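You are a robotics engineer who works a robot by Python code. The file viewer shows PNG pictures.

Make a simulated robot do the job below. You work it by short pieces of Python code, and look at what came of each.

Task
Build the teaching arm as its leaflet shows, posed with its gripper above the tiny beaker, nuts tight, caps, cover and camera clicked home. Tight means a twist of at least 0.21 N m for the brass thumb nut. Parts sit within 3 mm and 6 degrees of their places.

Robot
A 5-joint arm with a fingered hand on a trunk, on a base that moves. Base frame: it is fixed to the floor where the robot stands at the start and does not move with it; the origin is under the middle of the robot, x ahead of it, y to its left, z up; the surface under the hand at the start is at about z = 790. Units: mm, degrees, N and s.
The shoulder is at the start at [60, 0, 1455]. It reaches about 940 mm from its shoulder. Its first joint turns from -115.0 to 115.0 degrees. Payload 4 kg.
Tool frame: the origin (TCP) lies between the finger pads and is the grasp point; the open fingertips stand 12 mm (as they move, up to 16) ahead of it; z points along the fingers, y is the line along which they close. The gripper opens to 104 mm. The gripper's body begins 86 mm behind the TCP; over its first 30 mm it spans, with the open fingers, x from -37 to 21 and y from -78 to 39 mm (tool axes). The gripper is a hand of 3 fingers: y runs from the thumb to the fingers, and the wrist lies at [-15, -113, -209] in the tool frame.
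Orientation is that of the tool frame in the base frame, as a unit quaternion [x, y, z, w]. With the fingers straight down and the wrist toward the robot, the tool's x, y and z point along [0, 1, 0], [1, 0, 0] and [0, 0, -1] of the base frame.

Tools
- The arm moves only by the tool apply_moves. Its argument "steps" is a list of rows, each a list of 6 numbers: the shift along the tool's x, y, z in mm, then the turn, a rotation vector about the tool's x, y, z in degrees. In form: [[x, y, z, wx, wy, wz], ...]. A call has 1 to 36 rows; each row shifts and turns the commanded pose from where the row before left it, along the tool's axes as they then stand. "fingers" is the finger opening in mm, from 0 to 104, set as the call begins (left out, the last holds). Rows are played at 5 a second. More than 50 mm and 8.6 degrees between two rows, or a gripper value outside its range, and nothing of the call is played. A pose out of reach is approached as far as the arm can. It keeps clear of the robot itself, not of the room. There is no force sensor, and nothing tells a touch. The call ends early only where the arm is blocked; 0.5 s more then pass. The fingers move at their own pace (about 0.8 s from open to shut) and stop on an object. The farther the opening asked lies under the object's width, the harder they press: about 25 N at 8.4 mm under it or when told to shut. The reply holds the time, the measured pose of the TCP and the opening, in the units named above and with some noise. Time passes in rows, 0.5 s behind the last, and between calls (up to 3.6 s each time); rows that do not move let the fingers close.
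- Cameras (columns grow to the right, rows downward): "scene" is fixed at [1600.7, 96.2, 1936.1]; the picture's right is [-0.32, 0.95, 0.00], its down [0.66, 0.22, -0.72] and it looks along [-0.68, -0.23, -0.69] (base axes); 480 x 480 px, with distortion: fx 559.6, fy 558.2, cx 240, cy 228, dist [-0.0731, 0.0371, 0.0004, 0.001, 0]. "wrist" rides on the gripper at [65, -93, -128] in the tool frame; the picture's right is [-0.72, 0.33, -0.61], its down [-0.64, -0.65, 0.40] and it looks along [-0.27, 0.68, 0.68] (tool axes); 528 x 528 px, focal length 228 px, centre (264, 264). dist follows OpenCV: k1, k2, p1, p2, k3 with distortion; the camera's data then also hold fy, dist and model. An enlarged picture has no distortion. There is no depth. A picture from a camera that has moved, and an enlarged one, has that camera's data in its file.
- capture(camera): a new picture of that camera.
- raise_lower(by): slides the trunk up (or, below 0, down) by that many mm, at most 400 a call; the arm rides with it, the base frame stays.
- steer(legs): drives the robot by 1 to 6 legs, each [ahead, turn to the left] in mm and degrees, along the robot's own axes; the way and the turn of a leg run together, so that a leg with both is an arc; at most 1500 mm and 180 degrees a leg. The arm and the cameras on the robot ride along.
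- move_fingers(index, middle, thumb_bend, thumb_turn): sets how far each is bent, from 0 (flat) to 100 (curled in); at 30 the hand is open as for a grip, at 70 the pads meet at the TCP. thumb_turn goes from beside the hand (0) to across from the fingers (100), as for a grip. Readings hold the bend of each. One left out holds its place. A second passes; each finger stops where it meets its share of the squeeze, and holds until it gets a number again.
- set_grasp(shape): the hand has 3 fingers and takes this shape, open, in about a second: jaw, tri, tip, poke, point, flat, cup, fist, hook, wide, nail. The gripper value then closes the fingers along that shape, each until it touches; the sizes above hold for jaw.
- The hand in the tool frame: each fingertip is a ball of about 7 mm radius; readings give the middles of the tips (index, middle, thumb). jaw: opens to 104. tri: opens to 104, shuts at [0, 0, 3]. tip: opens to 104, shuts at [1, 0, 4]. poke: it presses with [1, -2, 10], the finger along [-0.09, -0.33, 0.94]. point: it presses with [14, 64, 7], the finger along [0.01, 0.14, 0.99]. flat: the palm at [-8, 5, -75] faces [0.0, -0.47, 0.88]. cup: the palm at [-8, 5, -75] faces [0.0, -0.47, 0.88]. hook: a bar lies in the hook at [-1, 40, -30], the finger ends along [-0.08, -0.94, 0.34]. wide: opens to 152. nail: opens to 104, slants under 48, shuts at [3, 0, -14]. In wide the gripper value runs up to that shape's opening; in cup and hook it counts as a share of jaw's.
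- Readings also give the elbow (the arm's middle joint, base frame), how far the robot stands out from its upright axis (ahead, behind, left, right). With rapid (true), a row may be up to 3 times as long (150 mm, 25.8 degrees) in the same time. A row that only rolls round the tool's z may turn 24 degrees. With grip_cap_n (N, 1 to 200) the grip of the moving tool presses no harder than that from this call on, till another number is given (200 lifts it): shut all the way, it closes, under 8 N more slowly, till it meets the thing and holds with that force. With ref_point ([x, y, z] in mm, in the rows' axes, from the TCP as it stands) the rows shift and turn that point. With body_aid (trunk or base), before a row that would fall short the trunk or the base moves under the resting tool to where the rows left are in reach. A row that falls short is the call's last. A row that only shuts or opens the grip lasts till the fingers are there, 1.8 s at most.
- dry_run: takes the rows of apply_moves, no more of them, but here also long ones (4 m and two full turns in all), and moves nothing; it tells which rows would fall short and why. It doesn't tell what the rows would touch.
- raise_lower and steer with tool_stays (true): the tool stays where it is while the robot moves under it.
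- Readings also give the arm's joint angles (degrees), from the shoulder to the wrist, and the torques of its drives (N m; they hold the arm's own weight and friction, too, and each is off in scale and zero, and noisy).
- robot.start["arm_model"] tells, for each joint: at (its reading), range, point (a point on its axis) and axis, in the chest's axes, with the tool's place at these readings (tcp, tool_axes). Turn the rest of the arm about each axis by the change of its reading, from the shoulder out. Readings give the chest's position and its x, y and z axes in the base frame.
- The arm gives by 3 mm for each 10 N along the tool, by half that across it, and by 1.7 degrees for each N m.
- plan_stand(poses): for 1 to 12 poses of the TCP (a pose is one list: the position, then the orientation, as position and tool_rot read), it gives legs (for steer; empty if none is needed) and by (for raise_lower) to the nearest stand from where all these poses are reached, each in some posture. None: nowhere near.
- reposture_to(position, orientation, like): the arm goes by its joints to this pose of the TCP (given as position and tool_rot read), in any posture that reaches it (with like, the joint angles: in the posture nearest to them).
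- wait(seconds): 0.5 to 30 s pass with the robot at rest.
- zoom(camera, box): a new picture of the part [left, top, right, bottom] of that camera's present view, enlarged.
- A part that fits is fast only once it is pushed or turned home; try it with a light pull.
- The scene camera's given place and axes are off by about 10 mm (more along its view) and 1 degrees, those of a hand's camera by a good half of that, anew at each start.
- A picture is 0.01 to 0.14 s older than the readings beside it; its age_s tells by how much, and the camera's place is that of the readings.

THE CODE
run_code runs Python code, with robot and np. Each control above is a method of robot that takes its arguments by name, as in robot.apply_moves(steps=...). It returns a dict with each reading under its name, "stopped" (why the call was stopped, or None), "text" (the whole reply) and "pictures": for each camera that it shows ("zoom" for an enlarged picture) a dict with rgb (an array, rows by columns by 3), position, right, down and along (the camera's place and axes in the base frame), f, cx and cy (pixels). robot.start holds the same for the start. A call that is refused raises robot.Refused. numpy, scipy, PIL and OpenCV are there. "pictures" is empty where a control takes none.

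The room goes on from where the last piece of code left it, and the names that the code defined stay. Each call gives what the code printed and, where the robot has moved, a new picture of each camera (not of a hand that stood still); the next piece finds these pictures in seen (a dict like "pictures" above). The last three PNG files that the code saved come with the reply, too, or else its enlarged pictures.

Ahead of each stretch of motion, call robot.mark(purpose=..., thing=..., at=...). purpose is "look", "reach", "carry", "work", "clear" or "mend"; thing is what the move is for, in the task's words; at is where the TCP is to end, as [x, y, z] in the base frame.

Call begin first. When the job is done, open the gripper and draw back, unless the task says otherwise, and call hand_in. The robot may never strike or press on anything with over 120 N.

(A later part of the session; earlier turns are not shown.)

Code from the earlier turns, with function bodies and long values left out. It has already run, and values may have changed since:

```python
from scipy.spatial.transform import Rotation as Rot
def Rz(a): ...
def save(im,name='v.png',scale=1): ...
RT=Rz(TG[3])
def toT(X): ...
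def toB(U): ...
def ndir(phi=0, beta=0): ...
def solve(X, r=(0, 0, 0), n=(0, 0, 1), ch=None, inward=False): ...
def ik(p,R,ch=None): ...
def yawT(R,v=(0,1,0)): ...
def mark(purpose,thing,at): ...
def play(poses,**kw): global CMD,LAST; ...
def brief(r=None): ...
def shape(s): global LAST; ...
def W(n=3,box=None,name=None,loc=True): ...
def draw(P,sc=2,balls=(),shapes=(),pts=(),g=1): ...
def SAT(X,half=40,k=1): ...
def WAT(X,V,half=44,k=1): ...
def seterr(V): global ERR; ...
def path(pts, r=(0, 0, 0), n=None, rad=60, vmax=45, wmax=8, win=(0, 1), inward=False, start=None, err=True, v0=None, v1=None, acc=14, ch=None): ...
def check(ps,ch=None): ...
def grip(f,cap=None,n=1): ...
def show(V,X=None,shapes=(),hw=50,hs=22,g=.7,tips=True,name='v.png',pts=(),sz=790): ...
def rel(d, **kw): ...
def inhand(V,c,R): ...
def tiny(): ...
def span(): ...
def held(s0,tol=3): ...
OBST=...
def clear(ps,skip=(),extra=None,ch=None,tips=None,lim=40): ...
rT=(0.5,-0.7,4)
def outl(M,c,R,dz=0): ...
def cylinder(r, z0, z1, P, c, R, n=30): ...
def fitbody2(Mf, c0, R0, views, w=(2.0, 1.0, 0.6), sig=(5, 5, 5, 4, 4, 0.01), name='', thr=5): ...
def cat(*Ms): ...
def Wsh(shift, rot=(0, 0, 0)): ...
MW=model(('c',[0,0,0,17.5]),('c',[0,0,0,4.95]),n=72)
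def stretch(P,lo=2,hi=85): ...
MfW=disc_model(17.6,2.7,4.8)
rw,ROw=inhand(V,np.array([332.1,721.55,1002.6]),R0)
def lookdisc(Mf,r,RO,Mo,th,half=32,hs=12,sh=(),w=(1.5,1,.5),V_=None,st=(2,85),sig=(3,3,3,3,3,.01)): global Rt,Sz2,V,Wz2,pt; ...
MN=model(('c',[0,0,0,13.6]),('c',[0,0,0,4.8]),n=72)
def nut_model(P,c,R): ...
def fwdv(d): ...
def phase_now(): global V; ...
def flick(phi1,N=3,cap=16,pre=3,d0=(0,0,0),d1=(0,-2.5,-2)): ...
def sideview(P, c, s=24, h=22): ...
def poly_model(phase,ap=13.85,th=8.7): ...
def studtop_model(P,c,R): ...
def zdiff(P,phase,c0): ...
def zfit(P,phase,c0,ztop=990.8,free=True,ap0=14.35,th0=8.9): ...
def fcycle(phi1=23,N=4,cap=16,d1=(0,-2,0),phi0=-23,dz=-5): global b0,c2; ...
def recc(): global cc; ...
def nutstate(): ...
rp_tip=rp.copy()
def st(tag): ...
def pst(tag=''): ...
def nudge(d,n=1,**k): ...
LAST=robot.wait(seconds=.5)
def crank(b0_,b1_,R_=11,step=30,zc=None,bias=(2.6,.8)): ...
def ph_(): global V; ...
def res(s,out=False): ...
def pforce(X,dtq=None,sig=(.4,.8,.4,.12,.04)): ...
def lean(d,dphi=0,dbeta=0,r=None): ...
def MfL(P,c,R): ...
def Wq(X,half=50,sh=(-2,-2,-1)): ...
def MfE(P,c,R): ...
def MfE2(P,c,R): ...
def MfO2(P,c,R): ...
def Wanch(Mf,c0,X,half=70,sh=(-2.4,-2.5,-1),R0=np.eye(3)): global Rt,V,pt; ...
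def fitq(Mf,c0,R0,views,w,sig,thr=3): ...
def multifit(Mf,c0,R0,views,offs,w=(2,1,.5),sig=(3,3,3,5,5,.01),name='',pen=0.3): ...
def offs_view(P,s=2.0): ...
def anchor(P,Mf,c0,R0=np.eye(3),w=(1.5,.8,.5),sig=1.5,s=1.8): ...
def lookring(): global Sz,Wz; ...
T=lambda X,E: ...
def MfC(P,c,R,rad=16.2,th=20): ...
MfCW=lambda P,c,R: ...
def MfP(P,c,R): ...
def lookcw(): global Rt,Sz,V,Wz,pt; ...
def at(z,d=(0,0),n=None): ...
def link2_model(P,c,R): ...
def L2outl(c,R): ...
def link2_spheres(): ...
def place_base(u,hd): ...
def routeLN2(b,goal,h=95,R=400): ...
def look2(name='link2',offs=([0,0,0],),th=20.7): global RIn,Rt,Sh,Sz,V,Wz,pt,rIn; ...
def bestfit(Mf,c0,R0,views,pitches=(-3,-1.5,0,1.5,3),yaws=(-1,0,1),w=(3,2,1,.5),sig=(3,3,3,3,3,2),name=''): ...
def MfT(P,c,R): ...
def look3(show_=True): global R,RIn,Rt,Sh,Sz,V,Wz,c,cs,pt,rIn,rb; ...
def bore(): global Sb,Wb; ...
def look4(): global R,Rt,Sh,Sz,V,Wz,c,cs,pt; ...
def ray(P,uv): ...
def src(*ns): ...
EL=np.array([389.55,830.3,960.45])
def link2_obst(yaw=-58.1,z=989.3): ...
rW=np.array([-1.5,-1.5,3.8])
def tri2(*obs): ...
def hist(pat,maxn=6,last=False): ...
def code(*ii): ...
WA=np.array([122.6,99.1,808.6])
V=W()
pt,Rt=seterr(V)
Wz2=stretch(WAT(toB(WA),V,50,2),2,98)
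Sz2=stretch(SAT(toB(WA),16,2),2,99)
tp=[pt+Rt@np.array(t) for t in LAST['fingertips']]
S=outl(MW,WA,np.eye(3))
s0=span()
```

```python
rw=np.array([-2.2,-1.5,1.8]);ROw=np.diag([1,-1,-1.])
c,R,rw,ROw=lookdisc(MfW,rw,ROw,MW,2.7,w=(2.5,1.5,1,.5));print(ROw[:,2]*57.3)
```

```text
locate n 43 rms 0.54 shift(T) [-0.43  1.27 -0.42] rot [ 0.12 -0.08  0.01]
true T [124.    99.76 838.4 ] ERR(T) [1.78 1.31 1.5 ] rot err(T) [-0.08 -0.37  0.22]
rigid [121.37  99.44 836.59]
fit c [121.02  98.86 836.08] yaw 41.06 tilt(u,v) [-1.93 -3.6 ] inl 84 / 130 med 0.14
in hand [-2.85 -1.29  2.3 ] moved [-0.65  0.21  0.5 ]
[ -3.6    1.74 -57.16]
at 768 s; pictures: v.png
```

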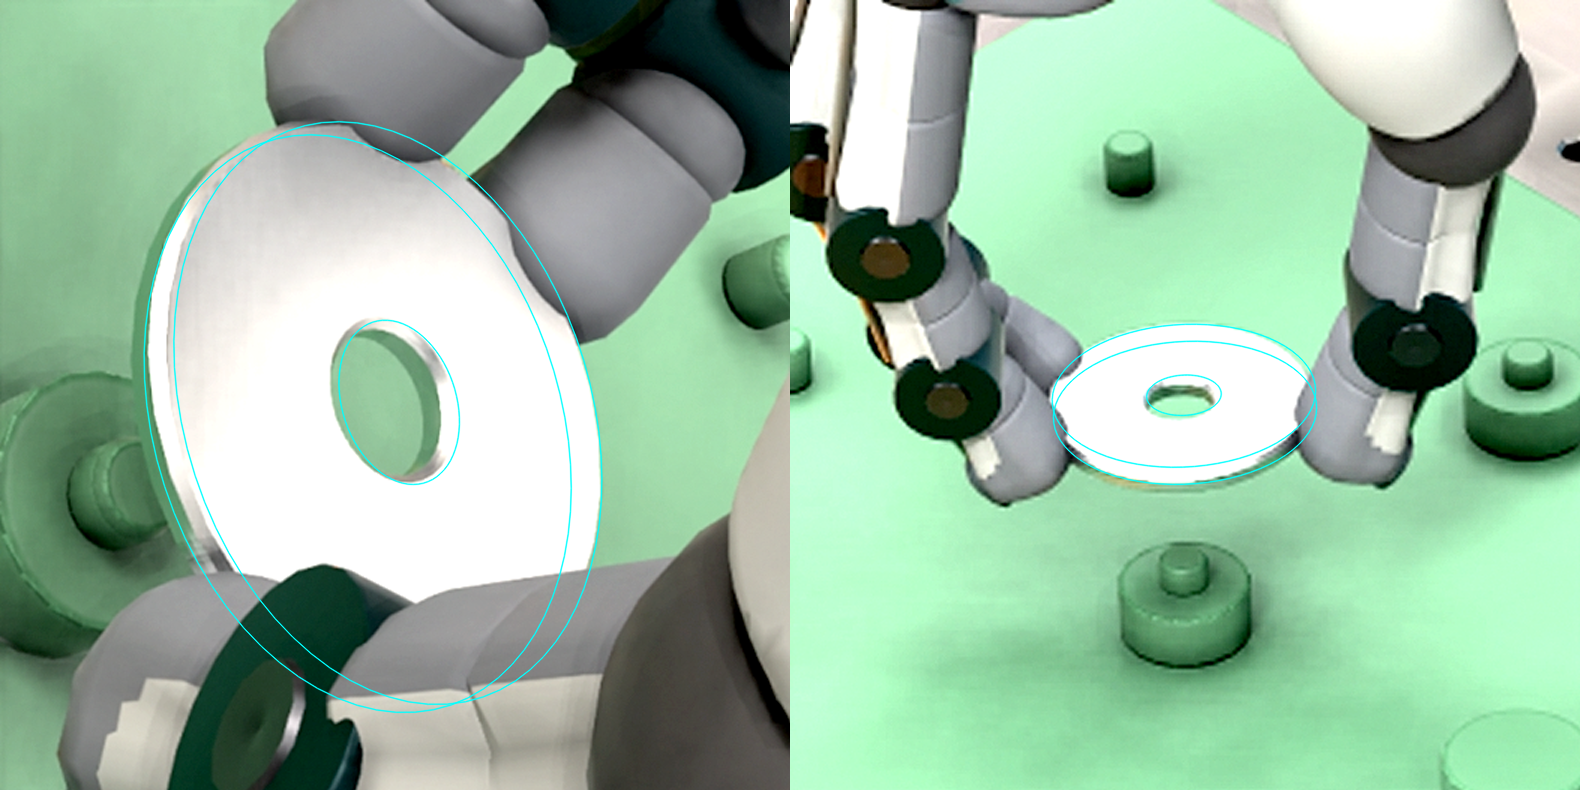

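```python
s0=span();OBST.pop('wA',None)
rw=np.array([-2.6,-1.0,2.6]);ROw=np.diag([1,-1,-1.])
ERR=RT@np.array([.8,-2.3,2.3])
pts=[[140,150,935],[340,690,1070],[*EL[:2],1058],[*EL[:2],1027]]
ps=path(pts,r=rw,n=ndir(0),rad=110,vmax=42,v0=8);check(ps);assert clear(ps,extra=[[*rw,10]],lim=45,skip=('L1stud',))>10
print([toT(p+ERR+R_@rw).round(0) for p,R_ in ps[-8:]])
play(ps);brief();held(s0)
ST=[('c',[*EL[:2],1018.25,2.9])]
c,R,rw2,ROw2=lookdisc(MfW,rw,ROw,MW,2.7,half=40,hs=14,w=(2,1,.5),sh=ST,st=(1,99.5))
```

```text
rows 25 q range [ 15.55  10.4   73.89 -23.15  -0.  ] [ 95.88  43.82 137.82  26.48   0.  ] ok
clear {'pegT': (42, 1, 12), 'L1hex': (28, 25, 11), 'L2_15': (27, 25, 11), 'L2_30': (29, 25, 11), 'L2_45': (35, 25, 11), 'L2_60': (44, 25, 11), 'L2hub': (26, 25, 11)}
[array([ 331.,  666., 1060.]), array([ 344.,  703., 1064.]), array([ 358.,  741., 1065.]), array([ 372.,  779., 1062.]), array([ 383.,  813., 1053.]), array([ 389.,  828., 1042.]), array([ 390.,  830., 1033.]), array([ 390.,  830., 1027.])]
t 773 T [ 389.3  836.5 1027.3] gap 26.7 q [15.5 44.2 73.2 25.6  0. ] yawT 31.3 tips [[5.9, 18.8, 4.3], [-11.3, 18.0, 4.1], [0.6, -24.9, 3.5]] bend [61.0, 61.0, 57.0, 100.0]
   meas-cmd (T) [1.04 1.16 0.  ] rot [ 0.07 -0.14  0.04] tq [ -0.11 -30.71  -6.    -0.73   0.  ]
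locate n 22 rms 0.25 shift(T) [-1.96 -2.26  0.04] rot [ 0.08 -0.02  0.12]
true T [ 388.49  833.58 1028.32] ERR(T) [ 0.23 -1.76  1.02] rot err(T) [0.15 0.04 0.07]
rigid [ 388.98  830.85 1025.71]
fit c [ 388.57  830.81 1025.59] yaw 121.31 tilt(u,v) [-0.32  1.89] inl 91 / 123 med 0.11
in hand [-2.42 -1.37  2.72] moved [ 0.18 -0.37  0.12]
at 773 s; pictures: scene, wrist, v.png
```

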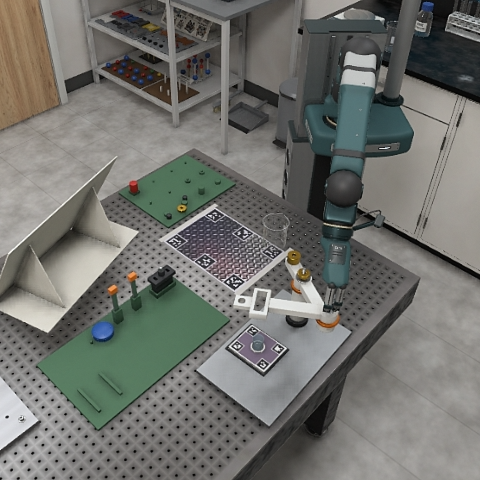

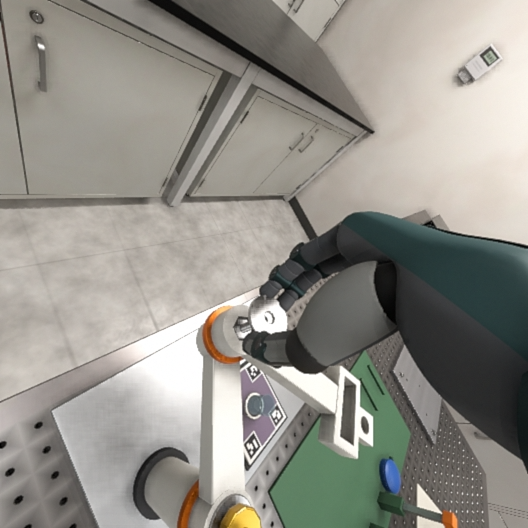

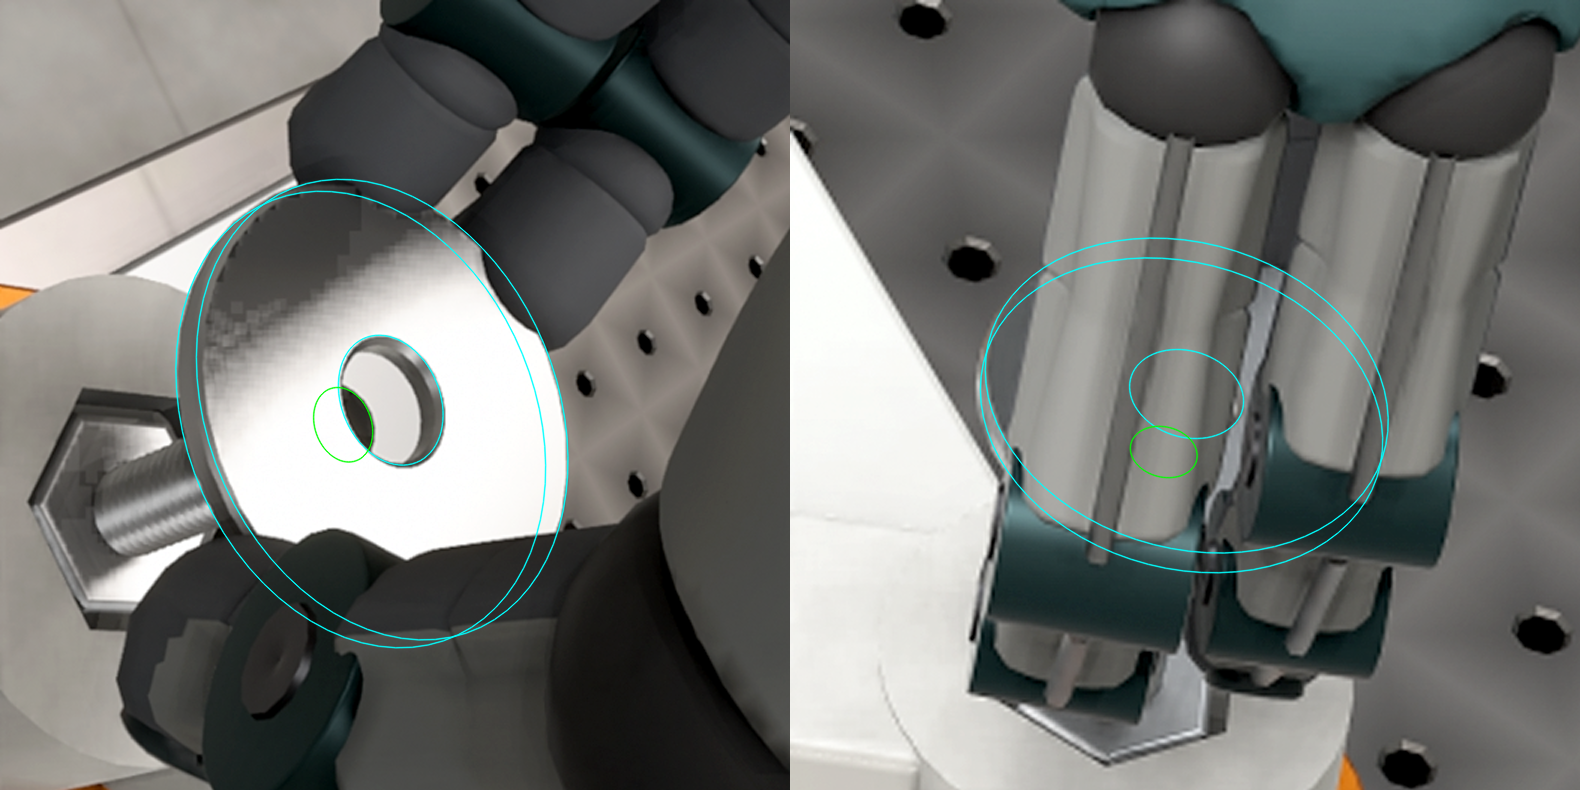

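```python
L2c=np.array([389.9,830.03,989.21]);L2R=Rot.align_vectors([[np.radians(1.12),np.radians(-1.42),1]],[[0,0,1]])[0].as_matrix()@Rz(-58.12)
def MfH(P,c,R):
    # elbow seen with link 2 on: stud sides, hub rim and its hexagon (origin EL)
    X,Tn=link2_model(P,L2c,L2R);X=X@L2R.T+L2c-EL;Tn=Tn@L2R.T
    return cat((X,Tn),cylinder(3.9,26,40,P,c,R,14))
def anchorE(V,Mf=None,z=40,half=60):
    Wz=stretch(WAT(toB(EL+[0,0,z]),V,half,2),1,99.5)
    c,_=multifit(Mf or MfH,EL,np.eye(3),[Wz,V],offs_view(Wz,1.0),w=(1.5,.8,.5),sig=(1.5,1.5,1,.01,.01,.01),name='anchor',pen=1)
    d=RT@(EL-c);V['position']=V['position']+d;Wz['position']=Wz['position']+d;return Wz
Wz=anchorE(V);pt,Rt=seterr(V)
c,R=fitbody2(MfW,toT(pt+Rt@rw2),RT.T@Rt@ROw2,[Wz],w=(1,.6,.4),sig=(1,1,1,2,2,.01),name='washer',thr=3);print('off',c-EL,'bottom',c-2.7*R[:,2]-EL)
rw,ROw=inhand(V,c,R)
S=L2outl(L2c,L2R)+outl(MW,c,R)+[('c',[*EL[:2],z,r]) for z,r in ((1018.25,2.9),(1016.5,3.95),(985.2,3.95))]
save(draw(Wz,2.2,(),S,g=.9))
```

```text
anchor c [391.35 830.11 958.44] yaw -0.12 tilt [-0.77 -0.  ] inl 256 / 316 all [254, 261, 250, 252, 256, 256, 250, 243, 247]
true T [ 386.69  833.77 1030.33] ERR(T) [-1.57 -1.58  3.03] rot err(T) [0.15 0.04 0.07]
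washer c [ 386.71  831.05 1027.75] yaw 121.31 tilt(u,v) [-0.27  1.9 ] inl 66 / 72 med 0.05
off [-2.84  0.75 67.3 ] bottom [-2.82  0.66 64.6 ]
at 773 s; pictures: v.png
```

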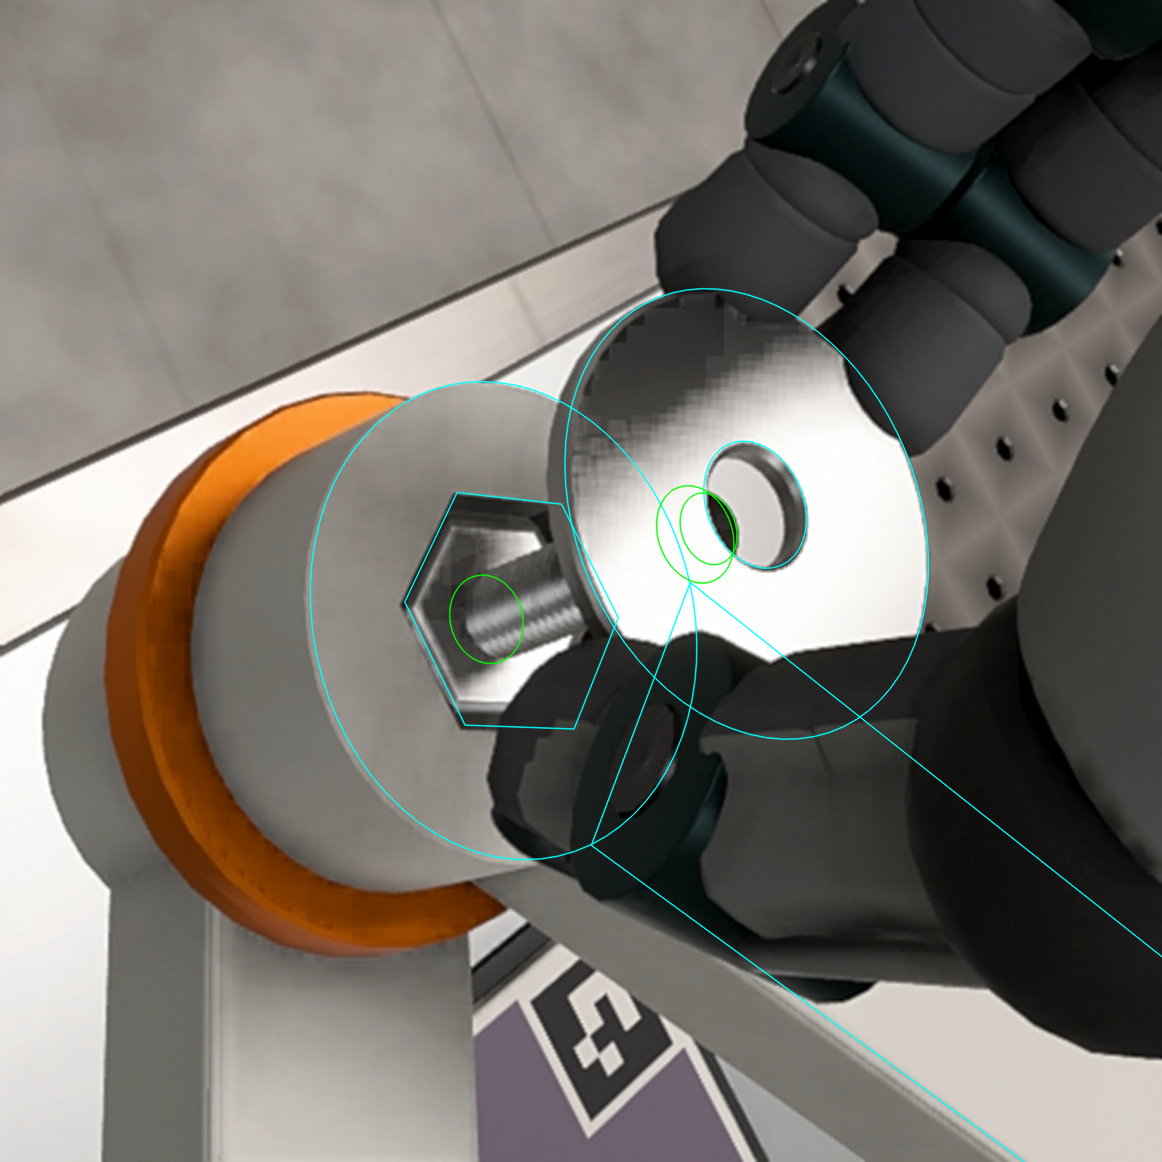

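```python
rw,ROw=rw2,ROw2
rel([[0.7,-0.5,-2],[0.7,-0.5,-5.5]],r=rw,vmax=3,v0=2,v1=1.5,rad=1);held(s0)
c,R,rw2,ROw2=lookdisc(MfW,rw,ROw,MW,2.7,half=40,hs=14,w=(2,1,.5),sh=ST,st=(1,99.5))
```

```text
locate n 24 rms 0.29 shift(T) [-2.42 -2.79 -0.66] rot [ 0.08 -0.15  0.11]
true T [ 389.24  833.14 1024.22] ERR(T) [ 0.28 -1.7   2.42] rot err(T) [ 0.11 -0.01  0.11]
rigid [ 389.33  830.37 1021.5 ]
fit c [ 389.69  830.38 1021.16] yaw 121.27 tilt(u,v) [-0.4  2.1] inl 103 / 120 med 0.08
in hand [-2.6  -1.05  3.06] moved [-0.17  0.32  0.34]
at 774 s; pictures: scene, wrist, v.png
```

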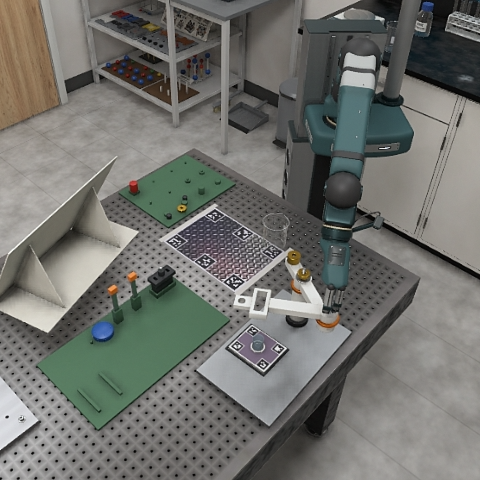

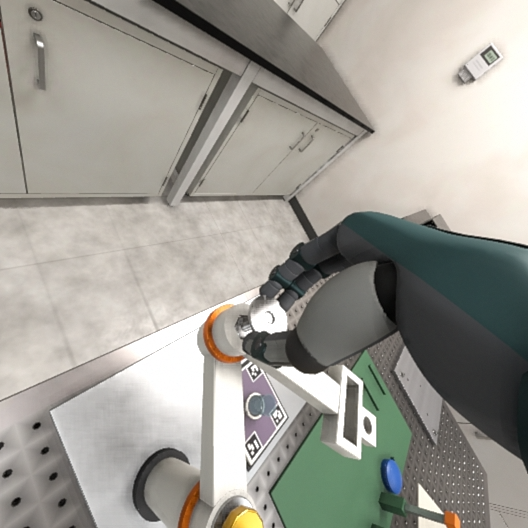

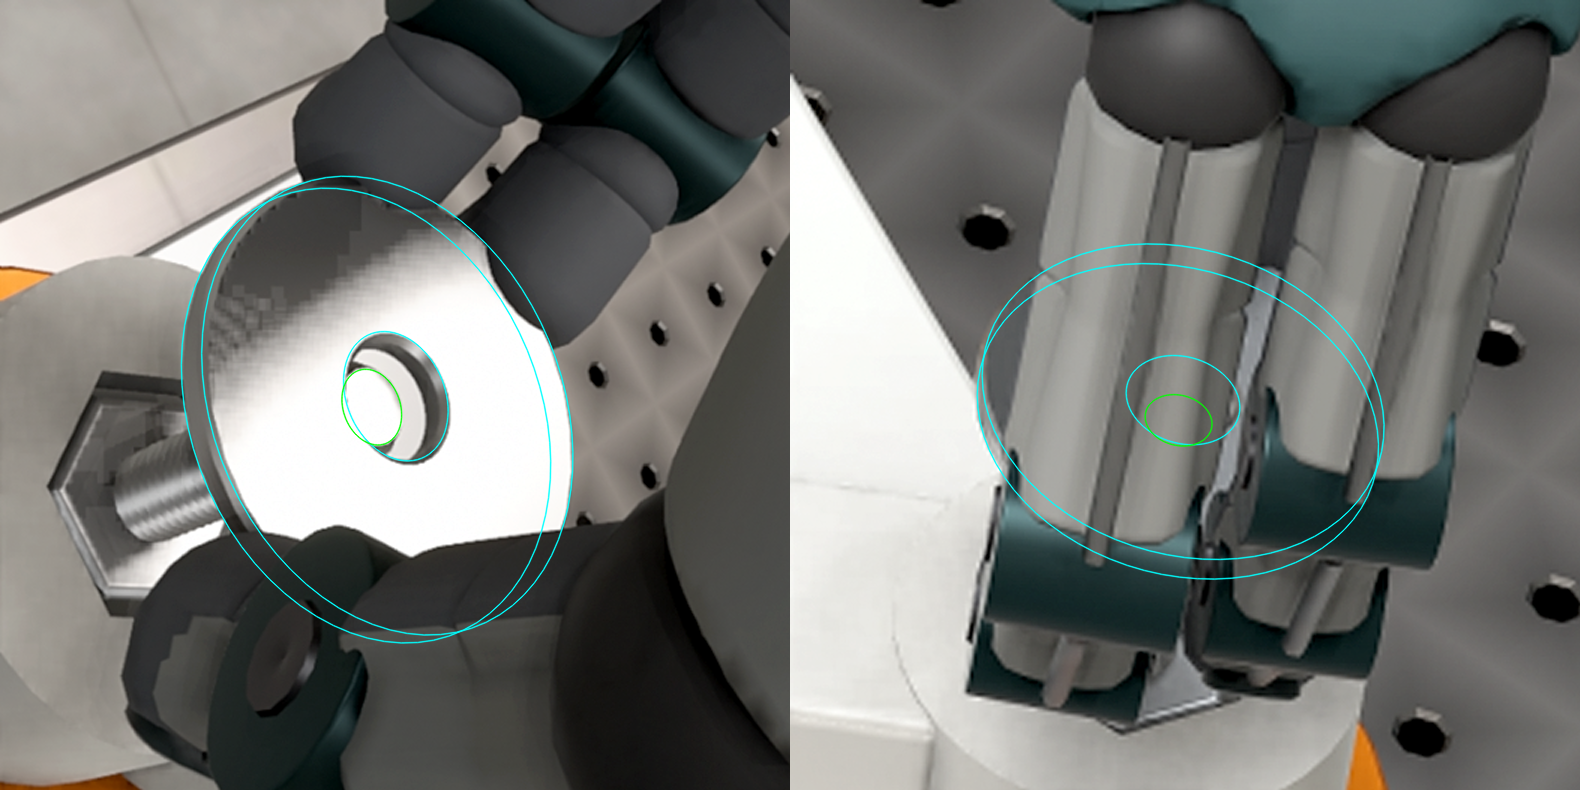

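```python
rel([0,0,-19.5],r=rw,vmax=5,v0=2,v1=3);brief();held(s0)
c,R,rw2,ROw2=lookdisc(MfW,rw,ROw,MW,2.7,half=44,hs=14,w=(2,1,.5),sh=ST,st=(1,99.5),V_=Wsh([-2.3,-2.7,-.3]))
```

```text
t 775 T [ 392.37  836.2  1005.4 ] gap 22.0 q [15.6 45.9 74.1 23.   0. ] yawT 31.3 tips [[6.2, 17.3, 3.7], [-11.0, 17.0, 3.8], [1.0, -21.9, 3.4]] bend [63.0, 62.0, 61.0, 100.0]
   meas-cmd (T) [3.41 1.35 3.1 ] rot [ 0.11 -0.03  0.12] tq [ -0.2  -30.62  -5.79  -0.55   0.02]
Traceback (most recent call last):
  File "code284", line 1, in <module>
    rel([0,0,-19.5],r=rw,vmax=5,v0=2,v1=3);brief();held(s0)
                                                   ~~~~^^^^
  File "code47", line 5, in held
    if abs(span()-s0)>tol: tiny();raise Exception('grip changed: %.1f -> %.1f'%(s0,span()))
                                  ^^^^^^^^^^^^^^^^^^^^^^^^^^^^^^^^^^^^^^^^^^^^^^^^^^^^^^^^^
Exception: grip changed: 42.8 -> 39.2
at 775 s; pictures: scene, wrist, none.png
```

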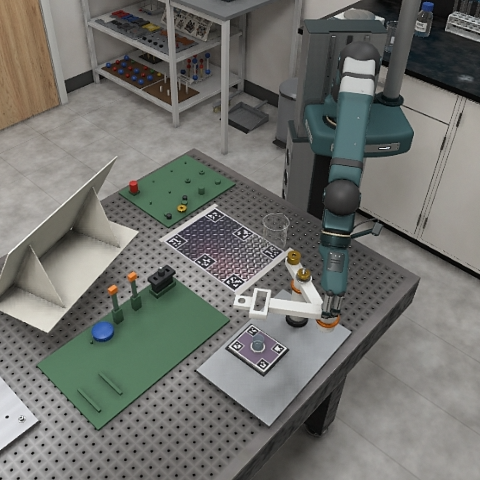

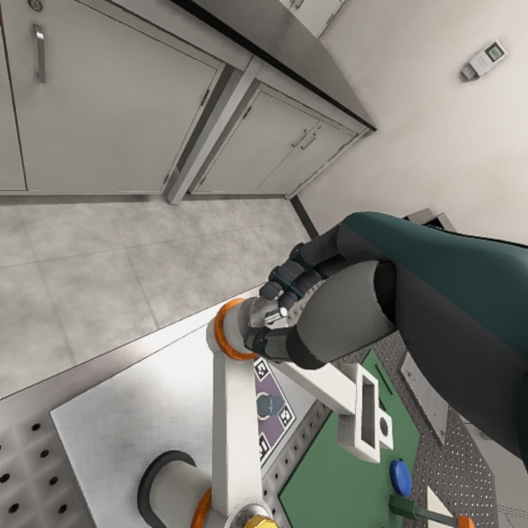

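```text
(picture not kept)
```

```python
V=Wsh([-2.3,-2.7,-.3]);pt,Rt=seterr(V)
Wz2=stretch(WAT(toB(EL+[0,0,40]),V,48,2),1,99.5);Sz2=SAT(toB(EL+[0,0,35]),18,2)
save(np.hstack([draw(Wz2,1.5,(),ST,g=.8)[:790,:790],draw(Sz2,1.65,(),ST,g=.8)[:790,:790]]))
```

```text
true T [ 389.23  833.59 1006.09] ERR(T) [ 0.27 -1.26  3.79] rot err(T) [ 0.1  -0.01  0.05]
at 775 s; pictures: v.png
```

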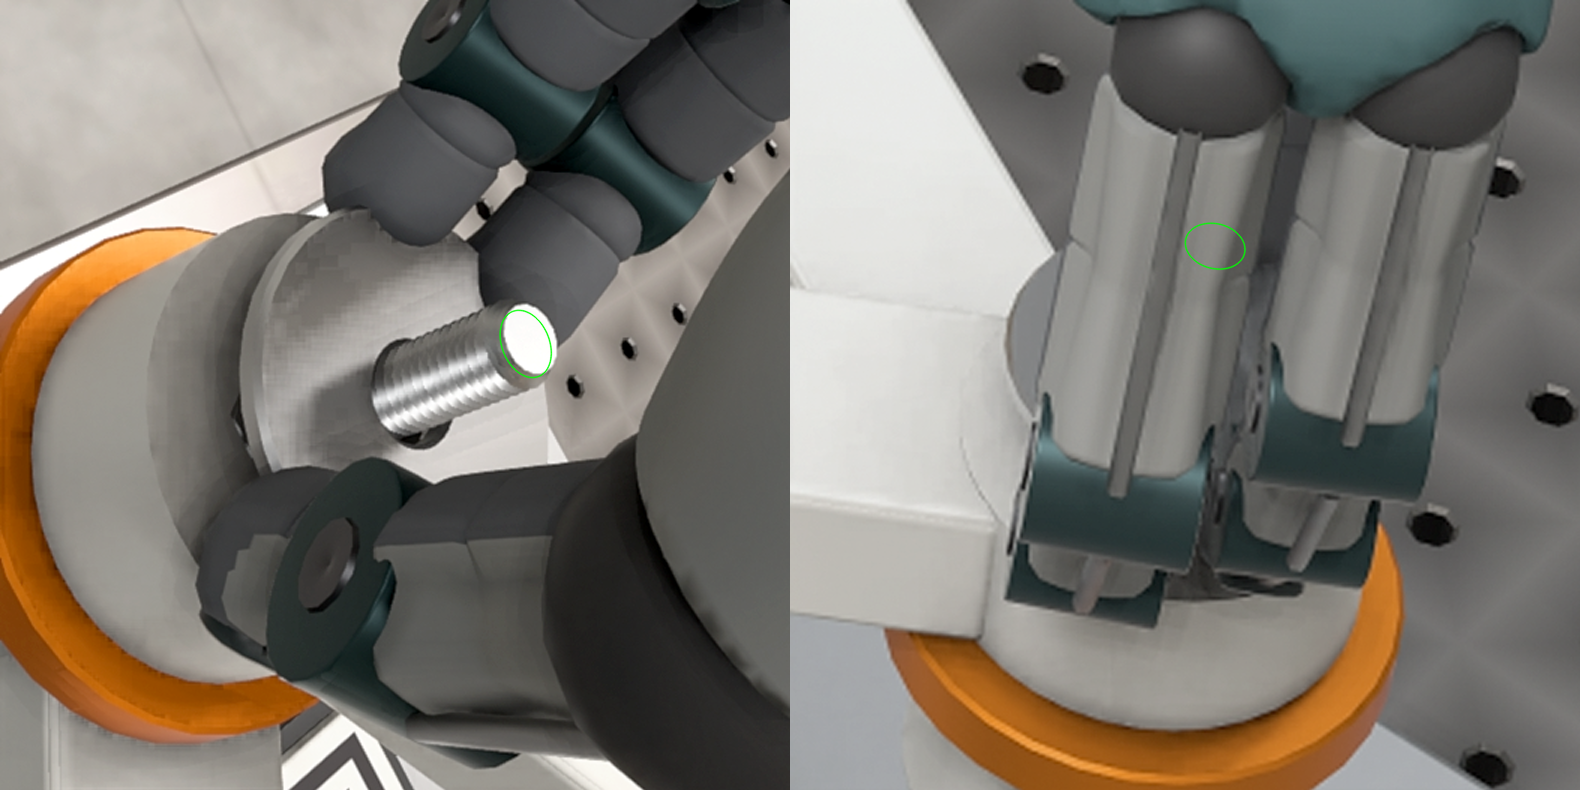

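```python
mark('clear','washer',toB([*EL[:2],1050]))
grip(46,n=2)
rel([0,0,42],r=rw,vmax=20,v1=12);brief()
V=W();pt,Rt=seterr(V)
show(V,np.r_[EL[:2],998],[('c',[*EL[:2],992,17.6])]+ST,hw=55,hs=18,tips=False);
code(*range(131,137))
```

```text
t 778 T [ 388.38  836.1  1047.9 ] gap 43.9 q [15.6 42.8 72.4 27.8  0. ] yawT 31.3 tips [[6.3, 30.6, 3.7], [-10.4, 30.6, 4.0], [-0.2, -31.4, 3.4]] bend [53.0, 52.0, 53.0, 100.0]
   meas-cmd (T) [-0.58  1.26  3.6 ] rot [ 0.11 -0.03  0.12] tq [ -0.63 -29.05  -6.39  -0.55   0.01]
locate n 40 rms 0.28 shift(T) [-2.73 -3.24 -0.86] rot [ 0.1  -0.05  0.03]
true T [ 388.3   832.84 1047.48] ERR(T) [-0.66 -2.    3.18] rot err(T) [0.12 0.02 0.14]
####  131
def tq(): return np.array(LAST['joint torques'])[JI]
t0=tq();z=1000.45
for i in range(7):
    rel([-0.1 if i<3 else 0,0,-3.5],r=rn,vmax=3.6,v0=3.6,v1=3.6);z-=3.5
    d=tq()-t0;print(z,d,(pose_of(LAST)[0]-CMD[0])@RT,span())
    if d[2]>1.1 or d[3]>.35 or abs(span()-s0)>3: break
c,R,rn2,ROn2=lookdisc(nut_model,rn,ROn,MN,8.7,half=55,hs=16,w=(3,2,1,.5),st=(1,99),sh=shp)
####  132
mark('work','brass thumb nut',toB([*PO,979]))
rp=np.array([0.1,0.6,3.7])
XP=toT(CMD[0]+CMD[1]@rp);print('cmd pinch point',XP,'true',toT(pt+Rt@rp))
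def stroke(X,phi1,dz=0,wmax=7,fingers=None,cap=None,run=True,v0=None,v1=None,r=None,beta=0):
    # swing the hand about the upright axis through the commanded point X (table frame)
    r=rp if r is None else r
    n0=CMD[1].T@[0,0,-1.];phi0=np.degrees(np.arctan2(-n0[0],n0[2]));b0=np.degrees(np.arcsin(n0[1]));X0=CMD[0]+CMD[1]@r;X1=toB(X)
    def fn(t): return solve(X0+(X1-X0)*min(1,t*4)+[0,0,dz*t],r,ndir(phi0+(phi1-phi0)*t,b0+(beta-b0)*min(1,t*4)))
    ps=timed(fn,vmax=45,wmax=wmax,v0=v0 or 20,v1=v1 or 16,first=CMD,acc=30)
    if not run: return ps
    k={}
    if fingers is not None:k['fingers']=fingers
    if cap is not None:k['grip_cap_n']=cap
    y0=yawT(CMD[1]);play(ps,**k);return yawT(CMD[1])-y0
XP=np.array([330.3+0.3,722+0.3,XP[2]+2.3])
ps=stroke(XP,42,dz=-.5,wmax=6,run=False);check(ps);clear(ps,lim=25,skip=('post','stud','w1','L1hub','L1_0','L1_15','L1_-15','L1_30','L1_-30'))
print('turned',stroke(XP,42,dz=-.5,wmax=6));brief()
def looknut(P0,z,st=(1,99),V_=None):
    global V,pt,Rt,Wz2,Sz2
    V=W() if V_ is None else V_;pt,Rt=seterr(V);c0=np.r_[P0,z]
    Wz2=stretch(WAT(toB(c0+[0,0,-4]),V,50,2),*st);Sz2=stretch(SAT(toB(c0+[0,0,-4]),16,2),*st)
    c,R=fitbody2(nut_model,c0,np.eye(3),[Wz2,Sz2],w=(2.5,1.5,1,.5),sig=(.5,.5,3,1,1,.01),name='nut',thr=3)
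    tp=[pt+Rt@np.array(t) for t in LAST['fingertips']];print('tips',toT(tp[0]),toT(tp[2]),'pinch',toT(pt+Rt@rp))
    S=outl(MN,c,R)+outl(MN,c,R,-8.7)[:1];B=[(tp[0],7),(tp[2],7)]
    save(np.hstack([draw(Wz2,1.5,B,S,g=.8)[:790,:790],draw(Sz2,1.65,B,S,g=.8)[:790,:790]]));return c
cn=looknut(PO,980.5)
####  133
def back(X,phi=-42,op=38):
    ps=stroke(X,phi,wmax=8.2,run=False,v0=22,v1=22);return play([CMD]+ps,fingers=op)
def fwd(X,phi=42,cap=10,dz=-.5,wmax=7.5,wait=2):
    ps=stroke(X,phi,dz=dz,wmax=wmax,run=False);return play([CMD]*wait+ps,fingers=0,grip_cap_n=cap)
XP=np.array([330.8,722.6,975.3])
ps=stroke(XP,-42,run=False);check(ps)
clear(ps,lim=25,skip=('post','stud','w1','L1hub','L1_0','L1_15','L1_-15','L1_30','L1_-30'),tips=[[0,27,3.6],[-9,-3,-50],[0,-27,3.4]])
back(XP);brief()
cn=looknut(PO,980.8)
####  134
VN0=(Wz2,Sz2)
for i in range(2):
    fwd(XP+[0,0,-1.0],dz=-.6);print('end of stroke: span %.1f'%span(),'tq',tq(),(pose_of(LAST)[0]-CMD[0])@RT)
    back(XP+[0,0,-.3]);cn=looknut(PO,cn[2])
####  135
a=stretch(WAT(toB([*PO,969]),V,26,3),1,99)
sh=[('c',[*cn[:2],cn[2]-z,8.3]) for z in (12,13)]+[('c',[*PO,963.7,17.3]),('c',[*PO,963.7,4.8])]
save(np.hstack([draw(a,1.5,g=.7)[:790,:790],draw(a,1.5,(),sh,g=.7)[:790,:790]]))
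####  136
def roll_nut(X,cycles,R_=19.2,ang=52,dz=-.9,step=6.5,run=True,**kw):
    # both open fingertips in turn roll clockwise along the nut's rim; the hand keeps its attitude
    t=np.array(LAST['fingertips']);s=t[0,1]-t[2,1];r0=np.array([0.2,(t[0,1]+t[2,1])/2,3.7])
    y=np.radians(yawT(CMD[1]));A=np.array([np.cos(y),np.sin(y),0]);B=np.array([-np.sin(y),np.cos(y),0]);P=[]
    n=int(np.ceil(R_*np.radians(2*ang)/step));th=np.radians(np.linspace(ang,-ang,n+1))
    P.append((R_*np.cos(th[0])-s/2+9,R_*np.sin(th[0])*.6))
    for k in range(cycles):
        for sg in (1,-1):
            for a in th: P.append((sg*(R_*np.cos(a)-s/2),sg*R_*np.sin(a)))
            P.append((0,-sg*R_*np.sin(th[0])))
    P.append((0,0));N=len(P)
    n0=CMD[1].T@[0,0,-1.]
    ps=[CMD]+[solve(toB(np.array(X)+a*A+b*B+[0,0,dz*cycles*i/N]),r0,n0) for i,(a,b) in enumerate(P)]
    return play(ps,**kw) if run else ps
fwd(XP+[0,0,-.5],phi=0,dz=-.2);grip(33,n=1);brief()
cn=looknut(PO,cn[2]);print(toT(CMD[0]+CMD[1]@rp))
at 778 s; pictures: scene, wrist, v.png
```

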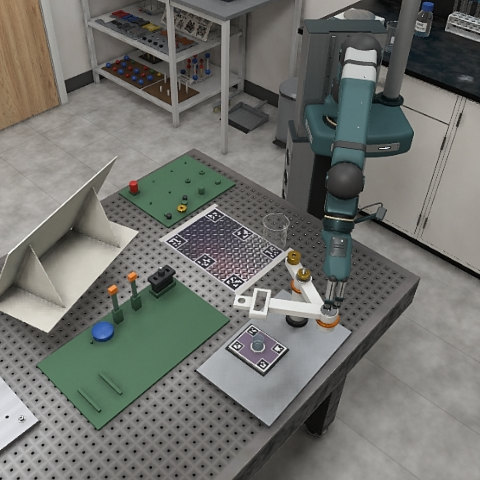

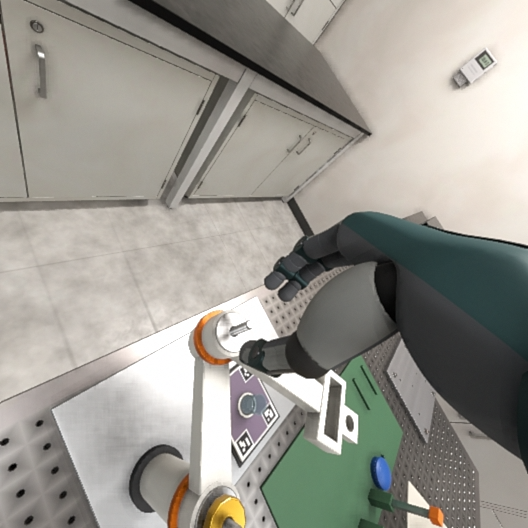

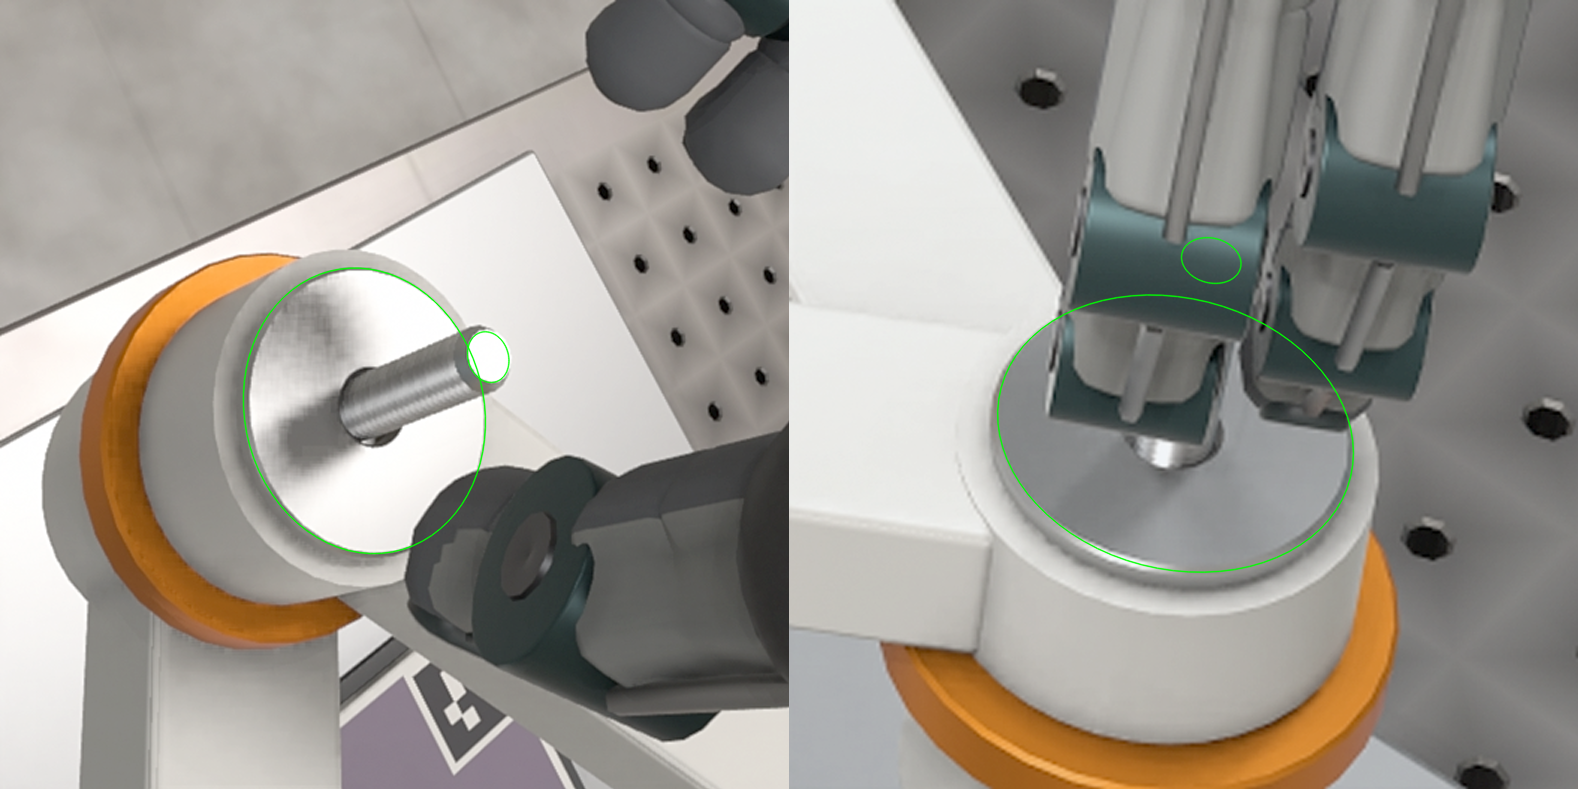

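```python
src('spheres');print(rT,rp_tip)
OBST['w2']=(*EL[:2],989,992.2,17.6)
NB=np.array([237.5,193.7,811.7]);TIPS=[[0,27.5,3.6],[-9,-3,-50],[0,-27.5,3.4]]
ERRe=ERR.copy();ERR=RT@np.array([1.8,1.0,1.2])
for ph in (0,-10,-20,-30,-38):
    p1=solve(toB(NB+[0,0,-5.3])-ERR,rT,ndir(ph));print(ph,round(yawT(p1[1])),ik(*p1).round(0));clear([p1],tips=TIPS,lim=25)
ERR=ERRe;tiny()
```

```text
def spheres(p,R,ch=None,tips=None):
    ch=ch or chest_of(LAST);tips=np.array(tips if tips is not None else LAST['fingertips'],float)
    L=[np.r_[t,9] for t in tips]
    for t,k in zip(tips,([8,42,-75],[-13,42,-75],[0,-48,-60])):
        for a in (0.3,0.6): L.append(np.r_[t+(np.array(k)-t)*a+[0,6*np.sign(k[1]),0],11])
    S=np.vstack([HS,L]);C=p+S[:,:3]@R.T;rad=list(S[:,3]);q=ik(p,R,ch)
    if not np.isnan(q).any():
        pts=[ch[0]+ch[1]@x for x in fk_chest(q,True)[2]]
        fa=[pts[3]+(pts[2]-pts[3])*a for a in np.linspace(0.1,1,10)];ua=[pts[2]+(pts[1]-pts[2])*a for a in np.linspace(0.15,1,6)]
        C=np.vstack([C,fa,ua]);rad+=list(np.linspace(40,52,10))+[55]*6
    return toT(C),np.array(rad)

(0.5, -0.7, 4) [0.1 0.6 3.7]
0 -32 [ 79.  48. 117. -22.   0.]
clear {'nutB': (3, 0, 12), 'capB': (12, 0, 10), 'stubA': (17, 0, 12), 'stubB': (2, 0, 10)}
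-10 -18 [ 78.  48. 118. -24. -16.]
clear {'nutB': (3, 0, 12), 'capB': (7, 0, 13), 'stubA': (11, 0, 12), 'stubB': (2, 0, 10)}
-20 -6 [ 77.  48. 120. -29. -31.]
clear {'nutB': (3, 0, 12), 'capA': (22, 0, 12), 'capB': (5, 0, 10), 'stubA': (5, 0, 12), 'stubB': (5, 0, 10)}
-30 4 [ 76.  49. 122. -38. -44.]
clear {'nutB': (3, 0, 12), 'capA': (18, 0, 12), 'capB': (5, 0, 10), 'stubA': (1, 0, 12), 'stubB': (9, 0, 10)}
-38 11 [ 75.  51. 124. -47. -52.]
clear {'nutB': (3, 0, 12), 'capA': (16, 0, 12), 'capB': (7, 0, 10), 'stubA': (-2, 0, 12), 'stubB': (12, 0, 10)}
at 778 s; pictures: none.png
```

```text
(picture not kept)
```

```python
phiN=-20
mark('reach','brass thumb nut',toB(NB))
shape('tip');print(LAST['fingertips'])
ERR=RT@np.array([1.8,1.0,1.2])
ps=path([[345,640,1060],[245,240,935],NB+[0,0,30]],r=rT,n=ndir(phiN),rad=130,win=(0.2,.9));check(ps);assert clear(ps,lim=45,tips=TIPS)>8
play(ps,fingers=40);brief()
V=W();pt,Rt=seterr(V)
Wz2=stretch(WAT(toB(NB+[0,0,-4]),V,50,2),1,99);Sz2=stretch(SAT(toB(NB+[0,0,-4]),18,2),1,99)
cn,Rn=fitbody2(nut_model,NB,np.eye(3),[Wz2,Sz2],w=(2.5,1.5,1,.5),sig=(2,2,2,.1,.1,.01),name='nut',thr=3)
tp=[pt+Rt@np.array(t) for t in LAST['fingertips']];print([toT(t) for t in tp],toT(pt+Rt@rT))
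S=outl(MN,cn,Rn)+outl(MN,cn,Rn,-8.7)[:1]
save(np.hstack([draw(Wz2,1.5,[(t,7) for t in tp],S,g=.8)[:790,:790],draw(Sz2,1.65,[(t,7) for t in tp],S,g=.8)[:790,:790]]))
```

```text
[[0.0, 57.4, 1.9], [-8.8, -3.2, -45.9], [0.3, -58.6, 2.2]]
rows 20 q range [ 15.63  17.17  73.21 -25.43 -31.16] [ 76.8   42.71 128.81  27.07   0.  ] ok
clear {'nutB': (25, 20, 12), 'capA': (34, 20, 12), 'capB': (24, 20, 10), 'stubA': (32, 20, 12), 'stubB': (32, 20, 10), 'L1stud': (22, 0, 12), 'L2hub': (44, 0, 12), 'w2': (41, 0, 12)}
t 784 T [237.89 194.63 844.6 ] gap 39.2 q [ 76.7  42.3 121.6 -25.4 -31. ] yawT -5.6 tips [[0.0, 27.4, 4.0], [-9.5, -3.7, -47.4], [-0.5, -27.4, 2.6]] bend [54.0, 93.0, 55.0, 100.0]
   meas-cmd (T) [1.41 1.11 0.17] rot [ 0.17 -0.1   0.02] tq [  0.3  -22.7   -3.15  -0.6   -0.01]
locate n 31 rms 0.55 shift(T) [-1.76  0.93 -0.08] rot [ 0.08  0.15 -0.03]
true T [237.17 194.13 844.81] ERR(T) [0.68 0.6  0.38] rot err(T) [ 0.09 -0.28  0.08]
nut c [237.09 194.2  811.53] yaw -0.00 tilt(u,v) [1.16 0.02] inl 163 / 229 med 0.14
[array([264.32, 190.13, 841.18]), array([233.95, 201.66, 892.6 ]), array([209.77, 195.43, 842.41])] [236.4  193.31 840.88]
at 784 s; pictures: scene, wrist, v.png
```

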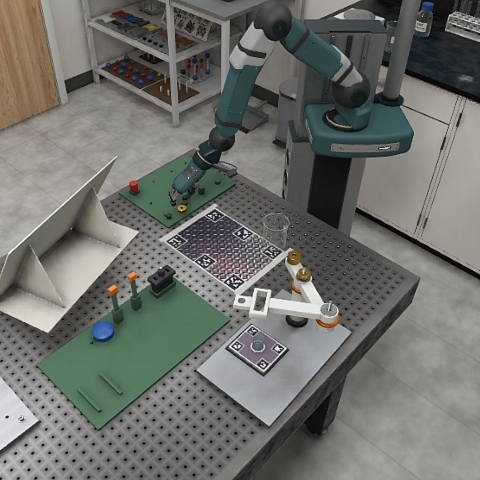

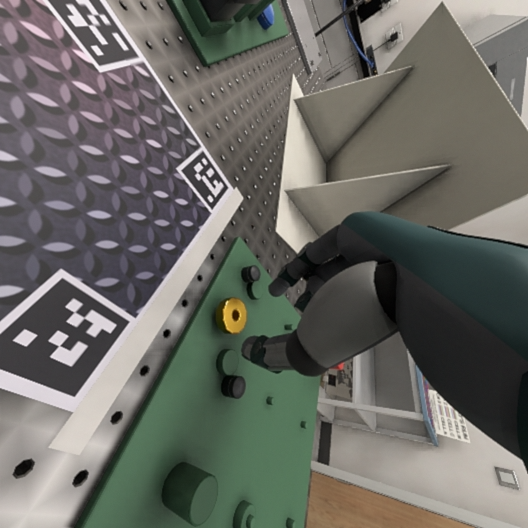

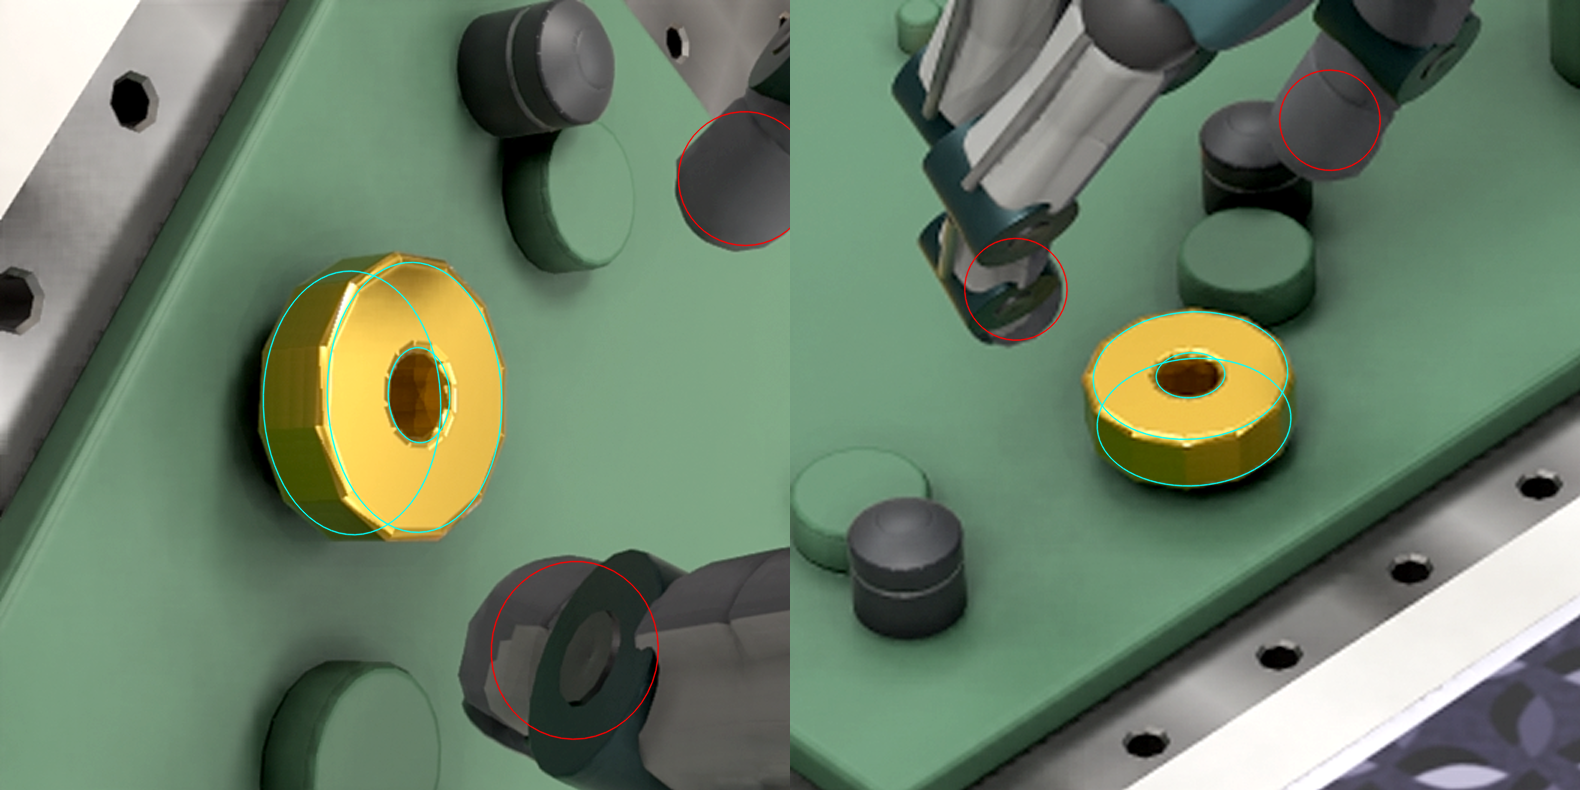

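```python
NB=np.array([237.1,194.2,811.6])
rel([[0.3,1.2,-14],[0.3,1.2,-34.4]],r=rT,vmax=14,v1=3,rad=8);brief()
V=W();pt,Rt=seterr(V)
Wz2=stretch(WAT(toB(NB+[0,0,-4]),V,55,2),1,99);Sz2=stretch(SAT(toB(NB+[0,0,-4]),18,2),1,99)
cn,Rn=fitbody2(nut_model,NB,np.eye(3),[Wz2],w=(2.5,1.5,1,.5),sig=(2,2,2,.1,.1,.01),name='nut',thr=3)
tp=[pt+Rt@np.array(t) for t in LAST['fingertips']];print([toT(t) for t in tp],toT(pt+Rt@rT))
S=outl(MN,NB,np.eye(3))+outl(MN,NB,np.eye(3),-8.7)[:1]
save(np.hstack([draw(Wz2,1.5,[(t,7) for t in tp],S,g=.8)[:790,:790],draw(Sz2,1.65,[(t,7) for t in tp],S,g=.8)[:790,:790]]))
```

```text
t 785 T [238.27 195.77 810.7 ] gap 39.2 q [ 76.5  47.9 119.6 -28.9 -30.9] yawT -5.4 tips [[0.0, 27.4, 4.0], [-9.5, -3.7, -47.4], [-0.5, -27.4, 2.6]] bend [54.0, 93.0, 55.0, 100.0]
   meas-cmd (T) [1.49 1.05 0.67] rot [ 0.25 -0.14  0.05] tq [ -0.22 -24.58  -2.88  -0.54  -0.01]
locate n 18 rms 0.62 shift(T) [-1.07  1.02  0.75] rot [-0.07  0.08  0.01]
true T [237.98 195.08 811.81] ERR(T) [1.2  0.35 1.78] rot err(T) [ 0.13 -0.18 -0.05]
nut c [236.52 195.22 812.77] yaw 0.00 tilt(u,v) [-0.05  0.68] inl 112 / 128 med 0.10
[array([265.13, 191.08, 808.13]), array([234.85, 202.58, 859.61]), array([210.59, 196.38, 809.46])] [237.21 194.26 807.88]
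at 785 s; pictures: scene, wrist, v.png
```

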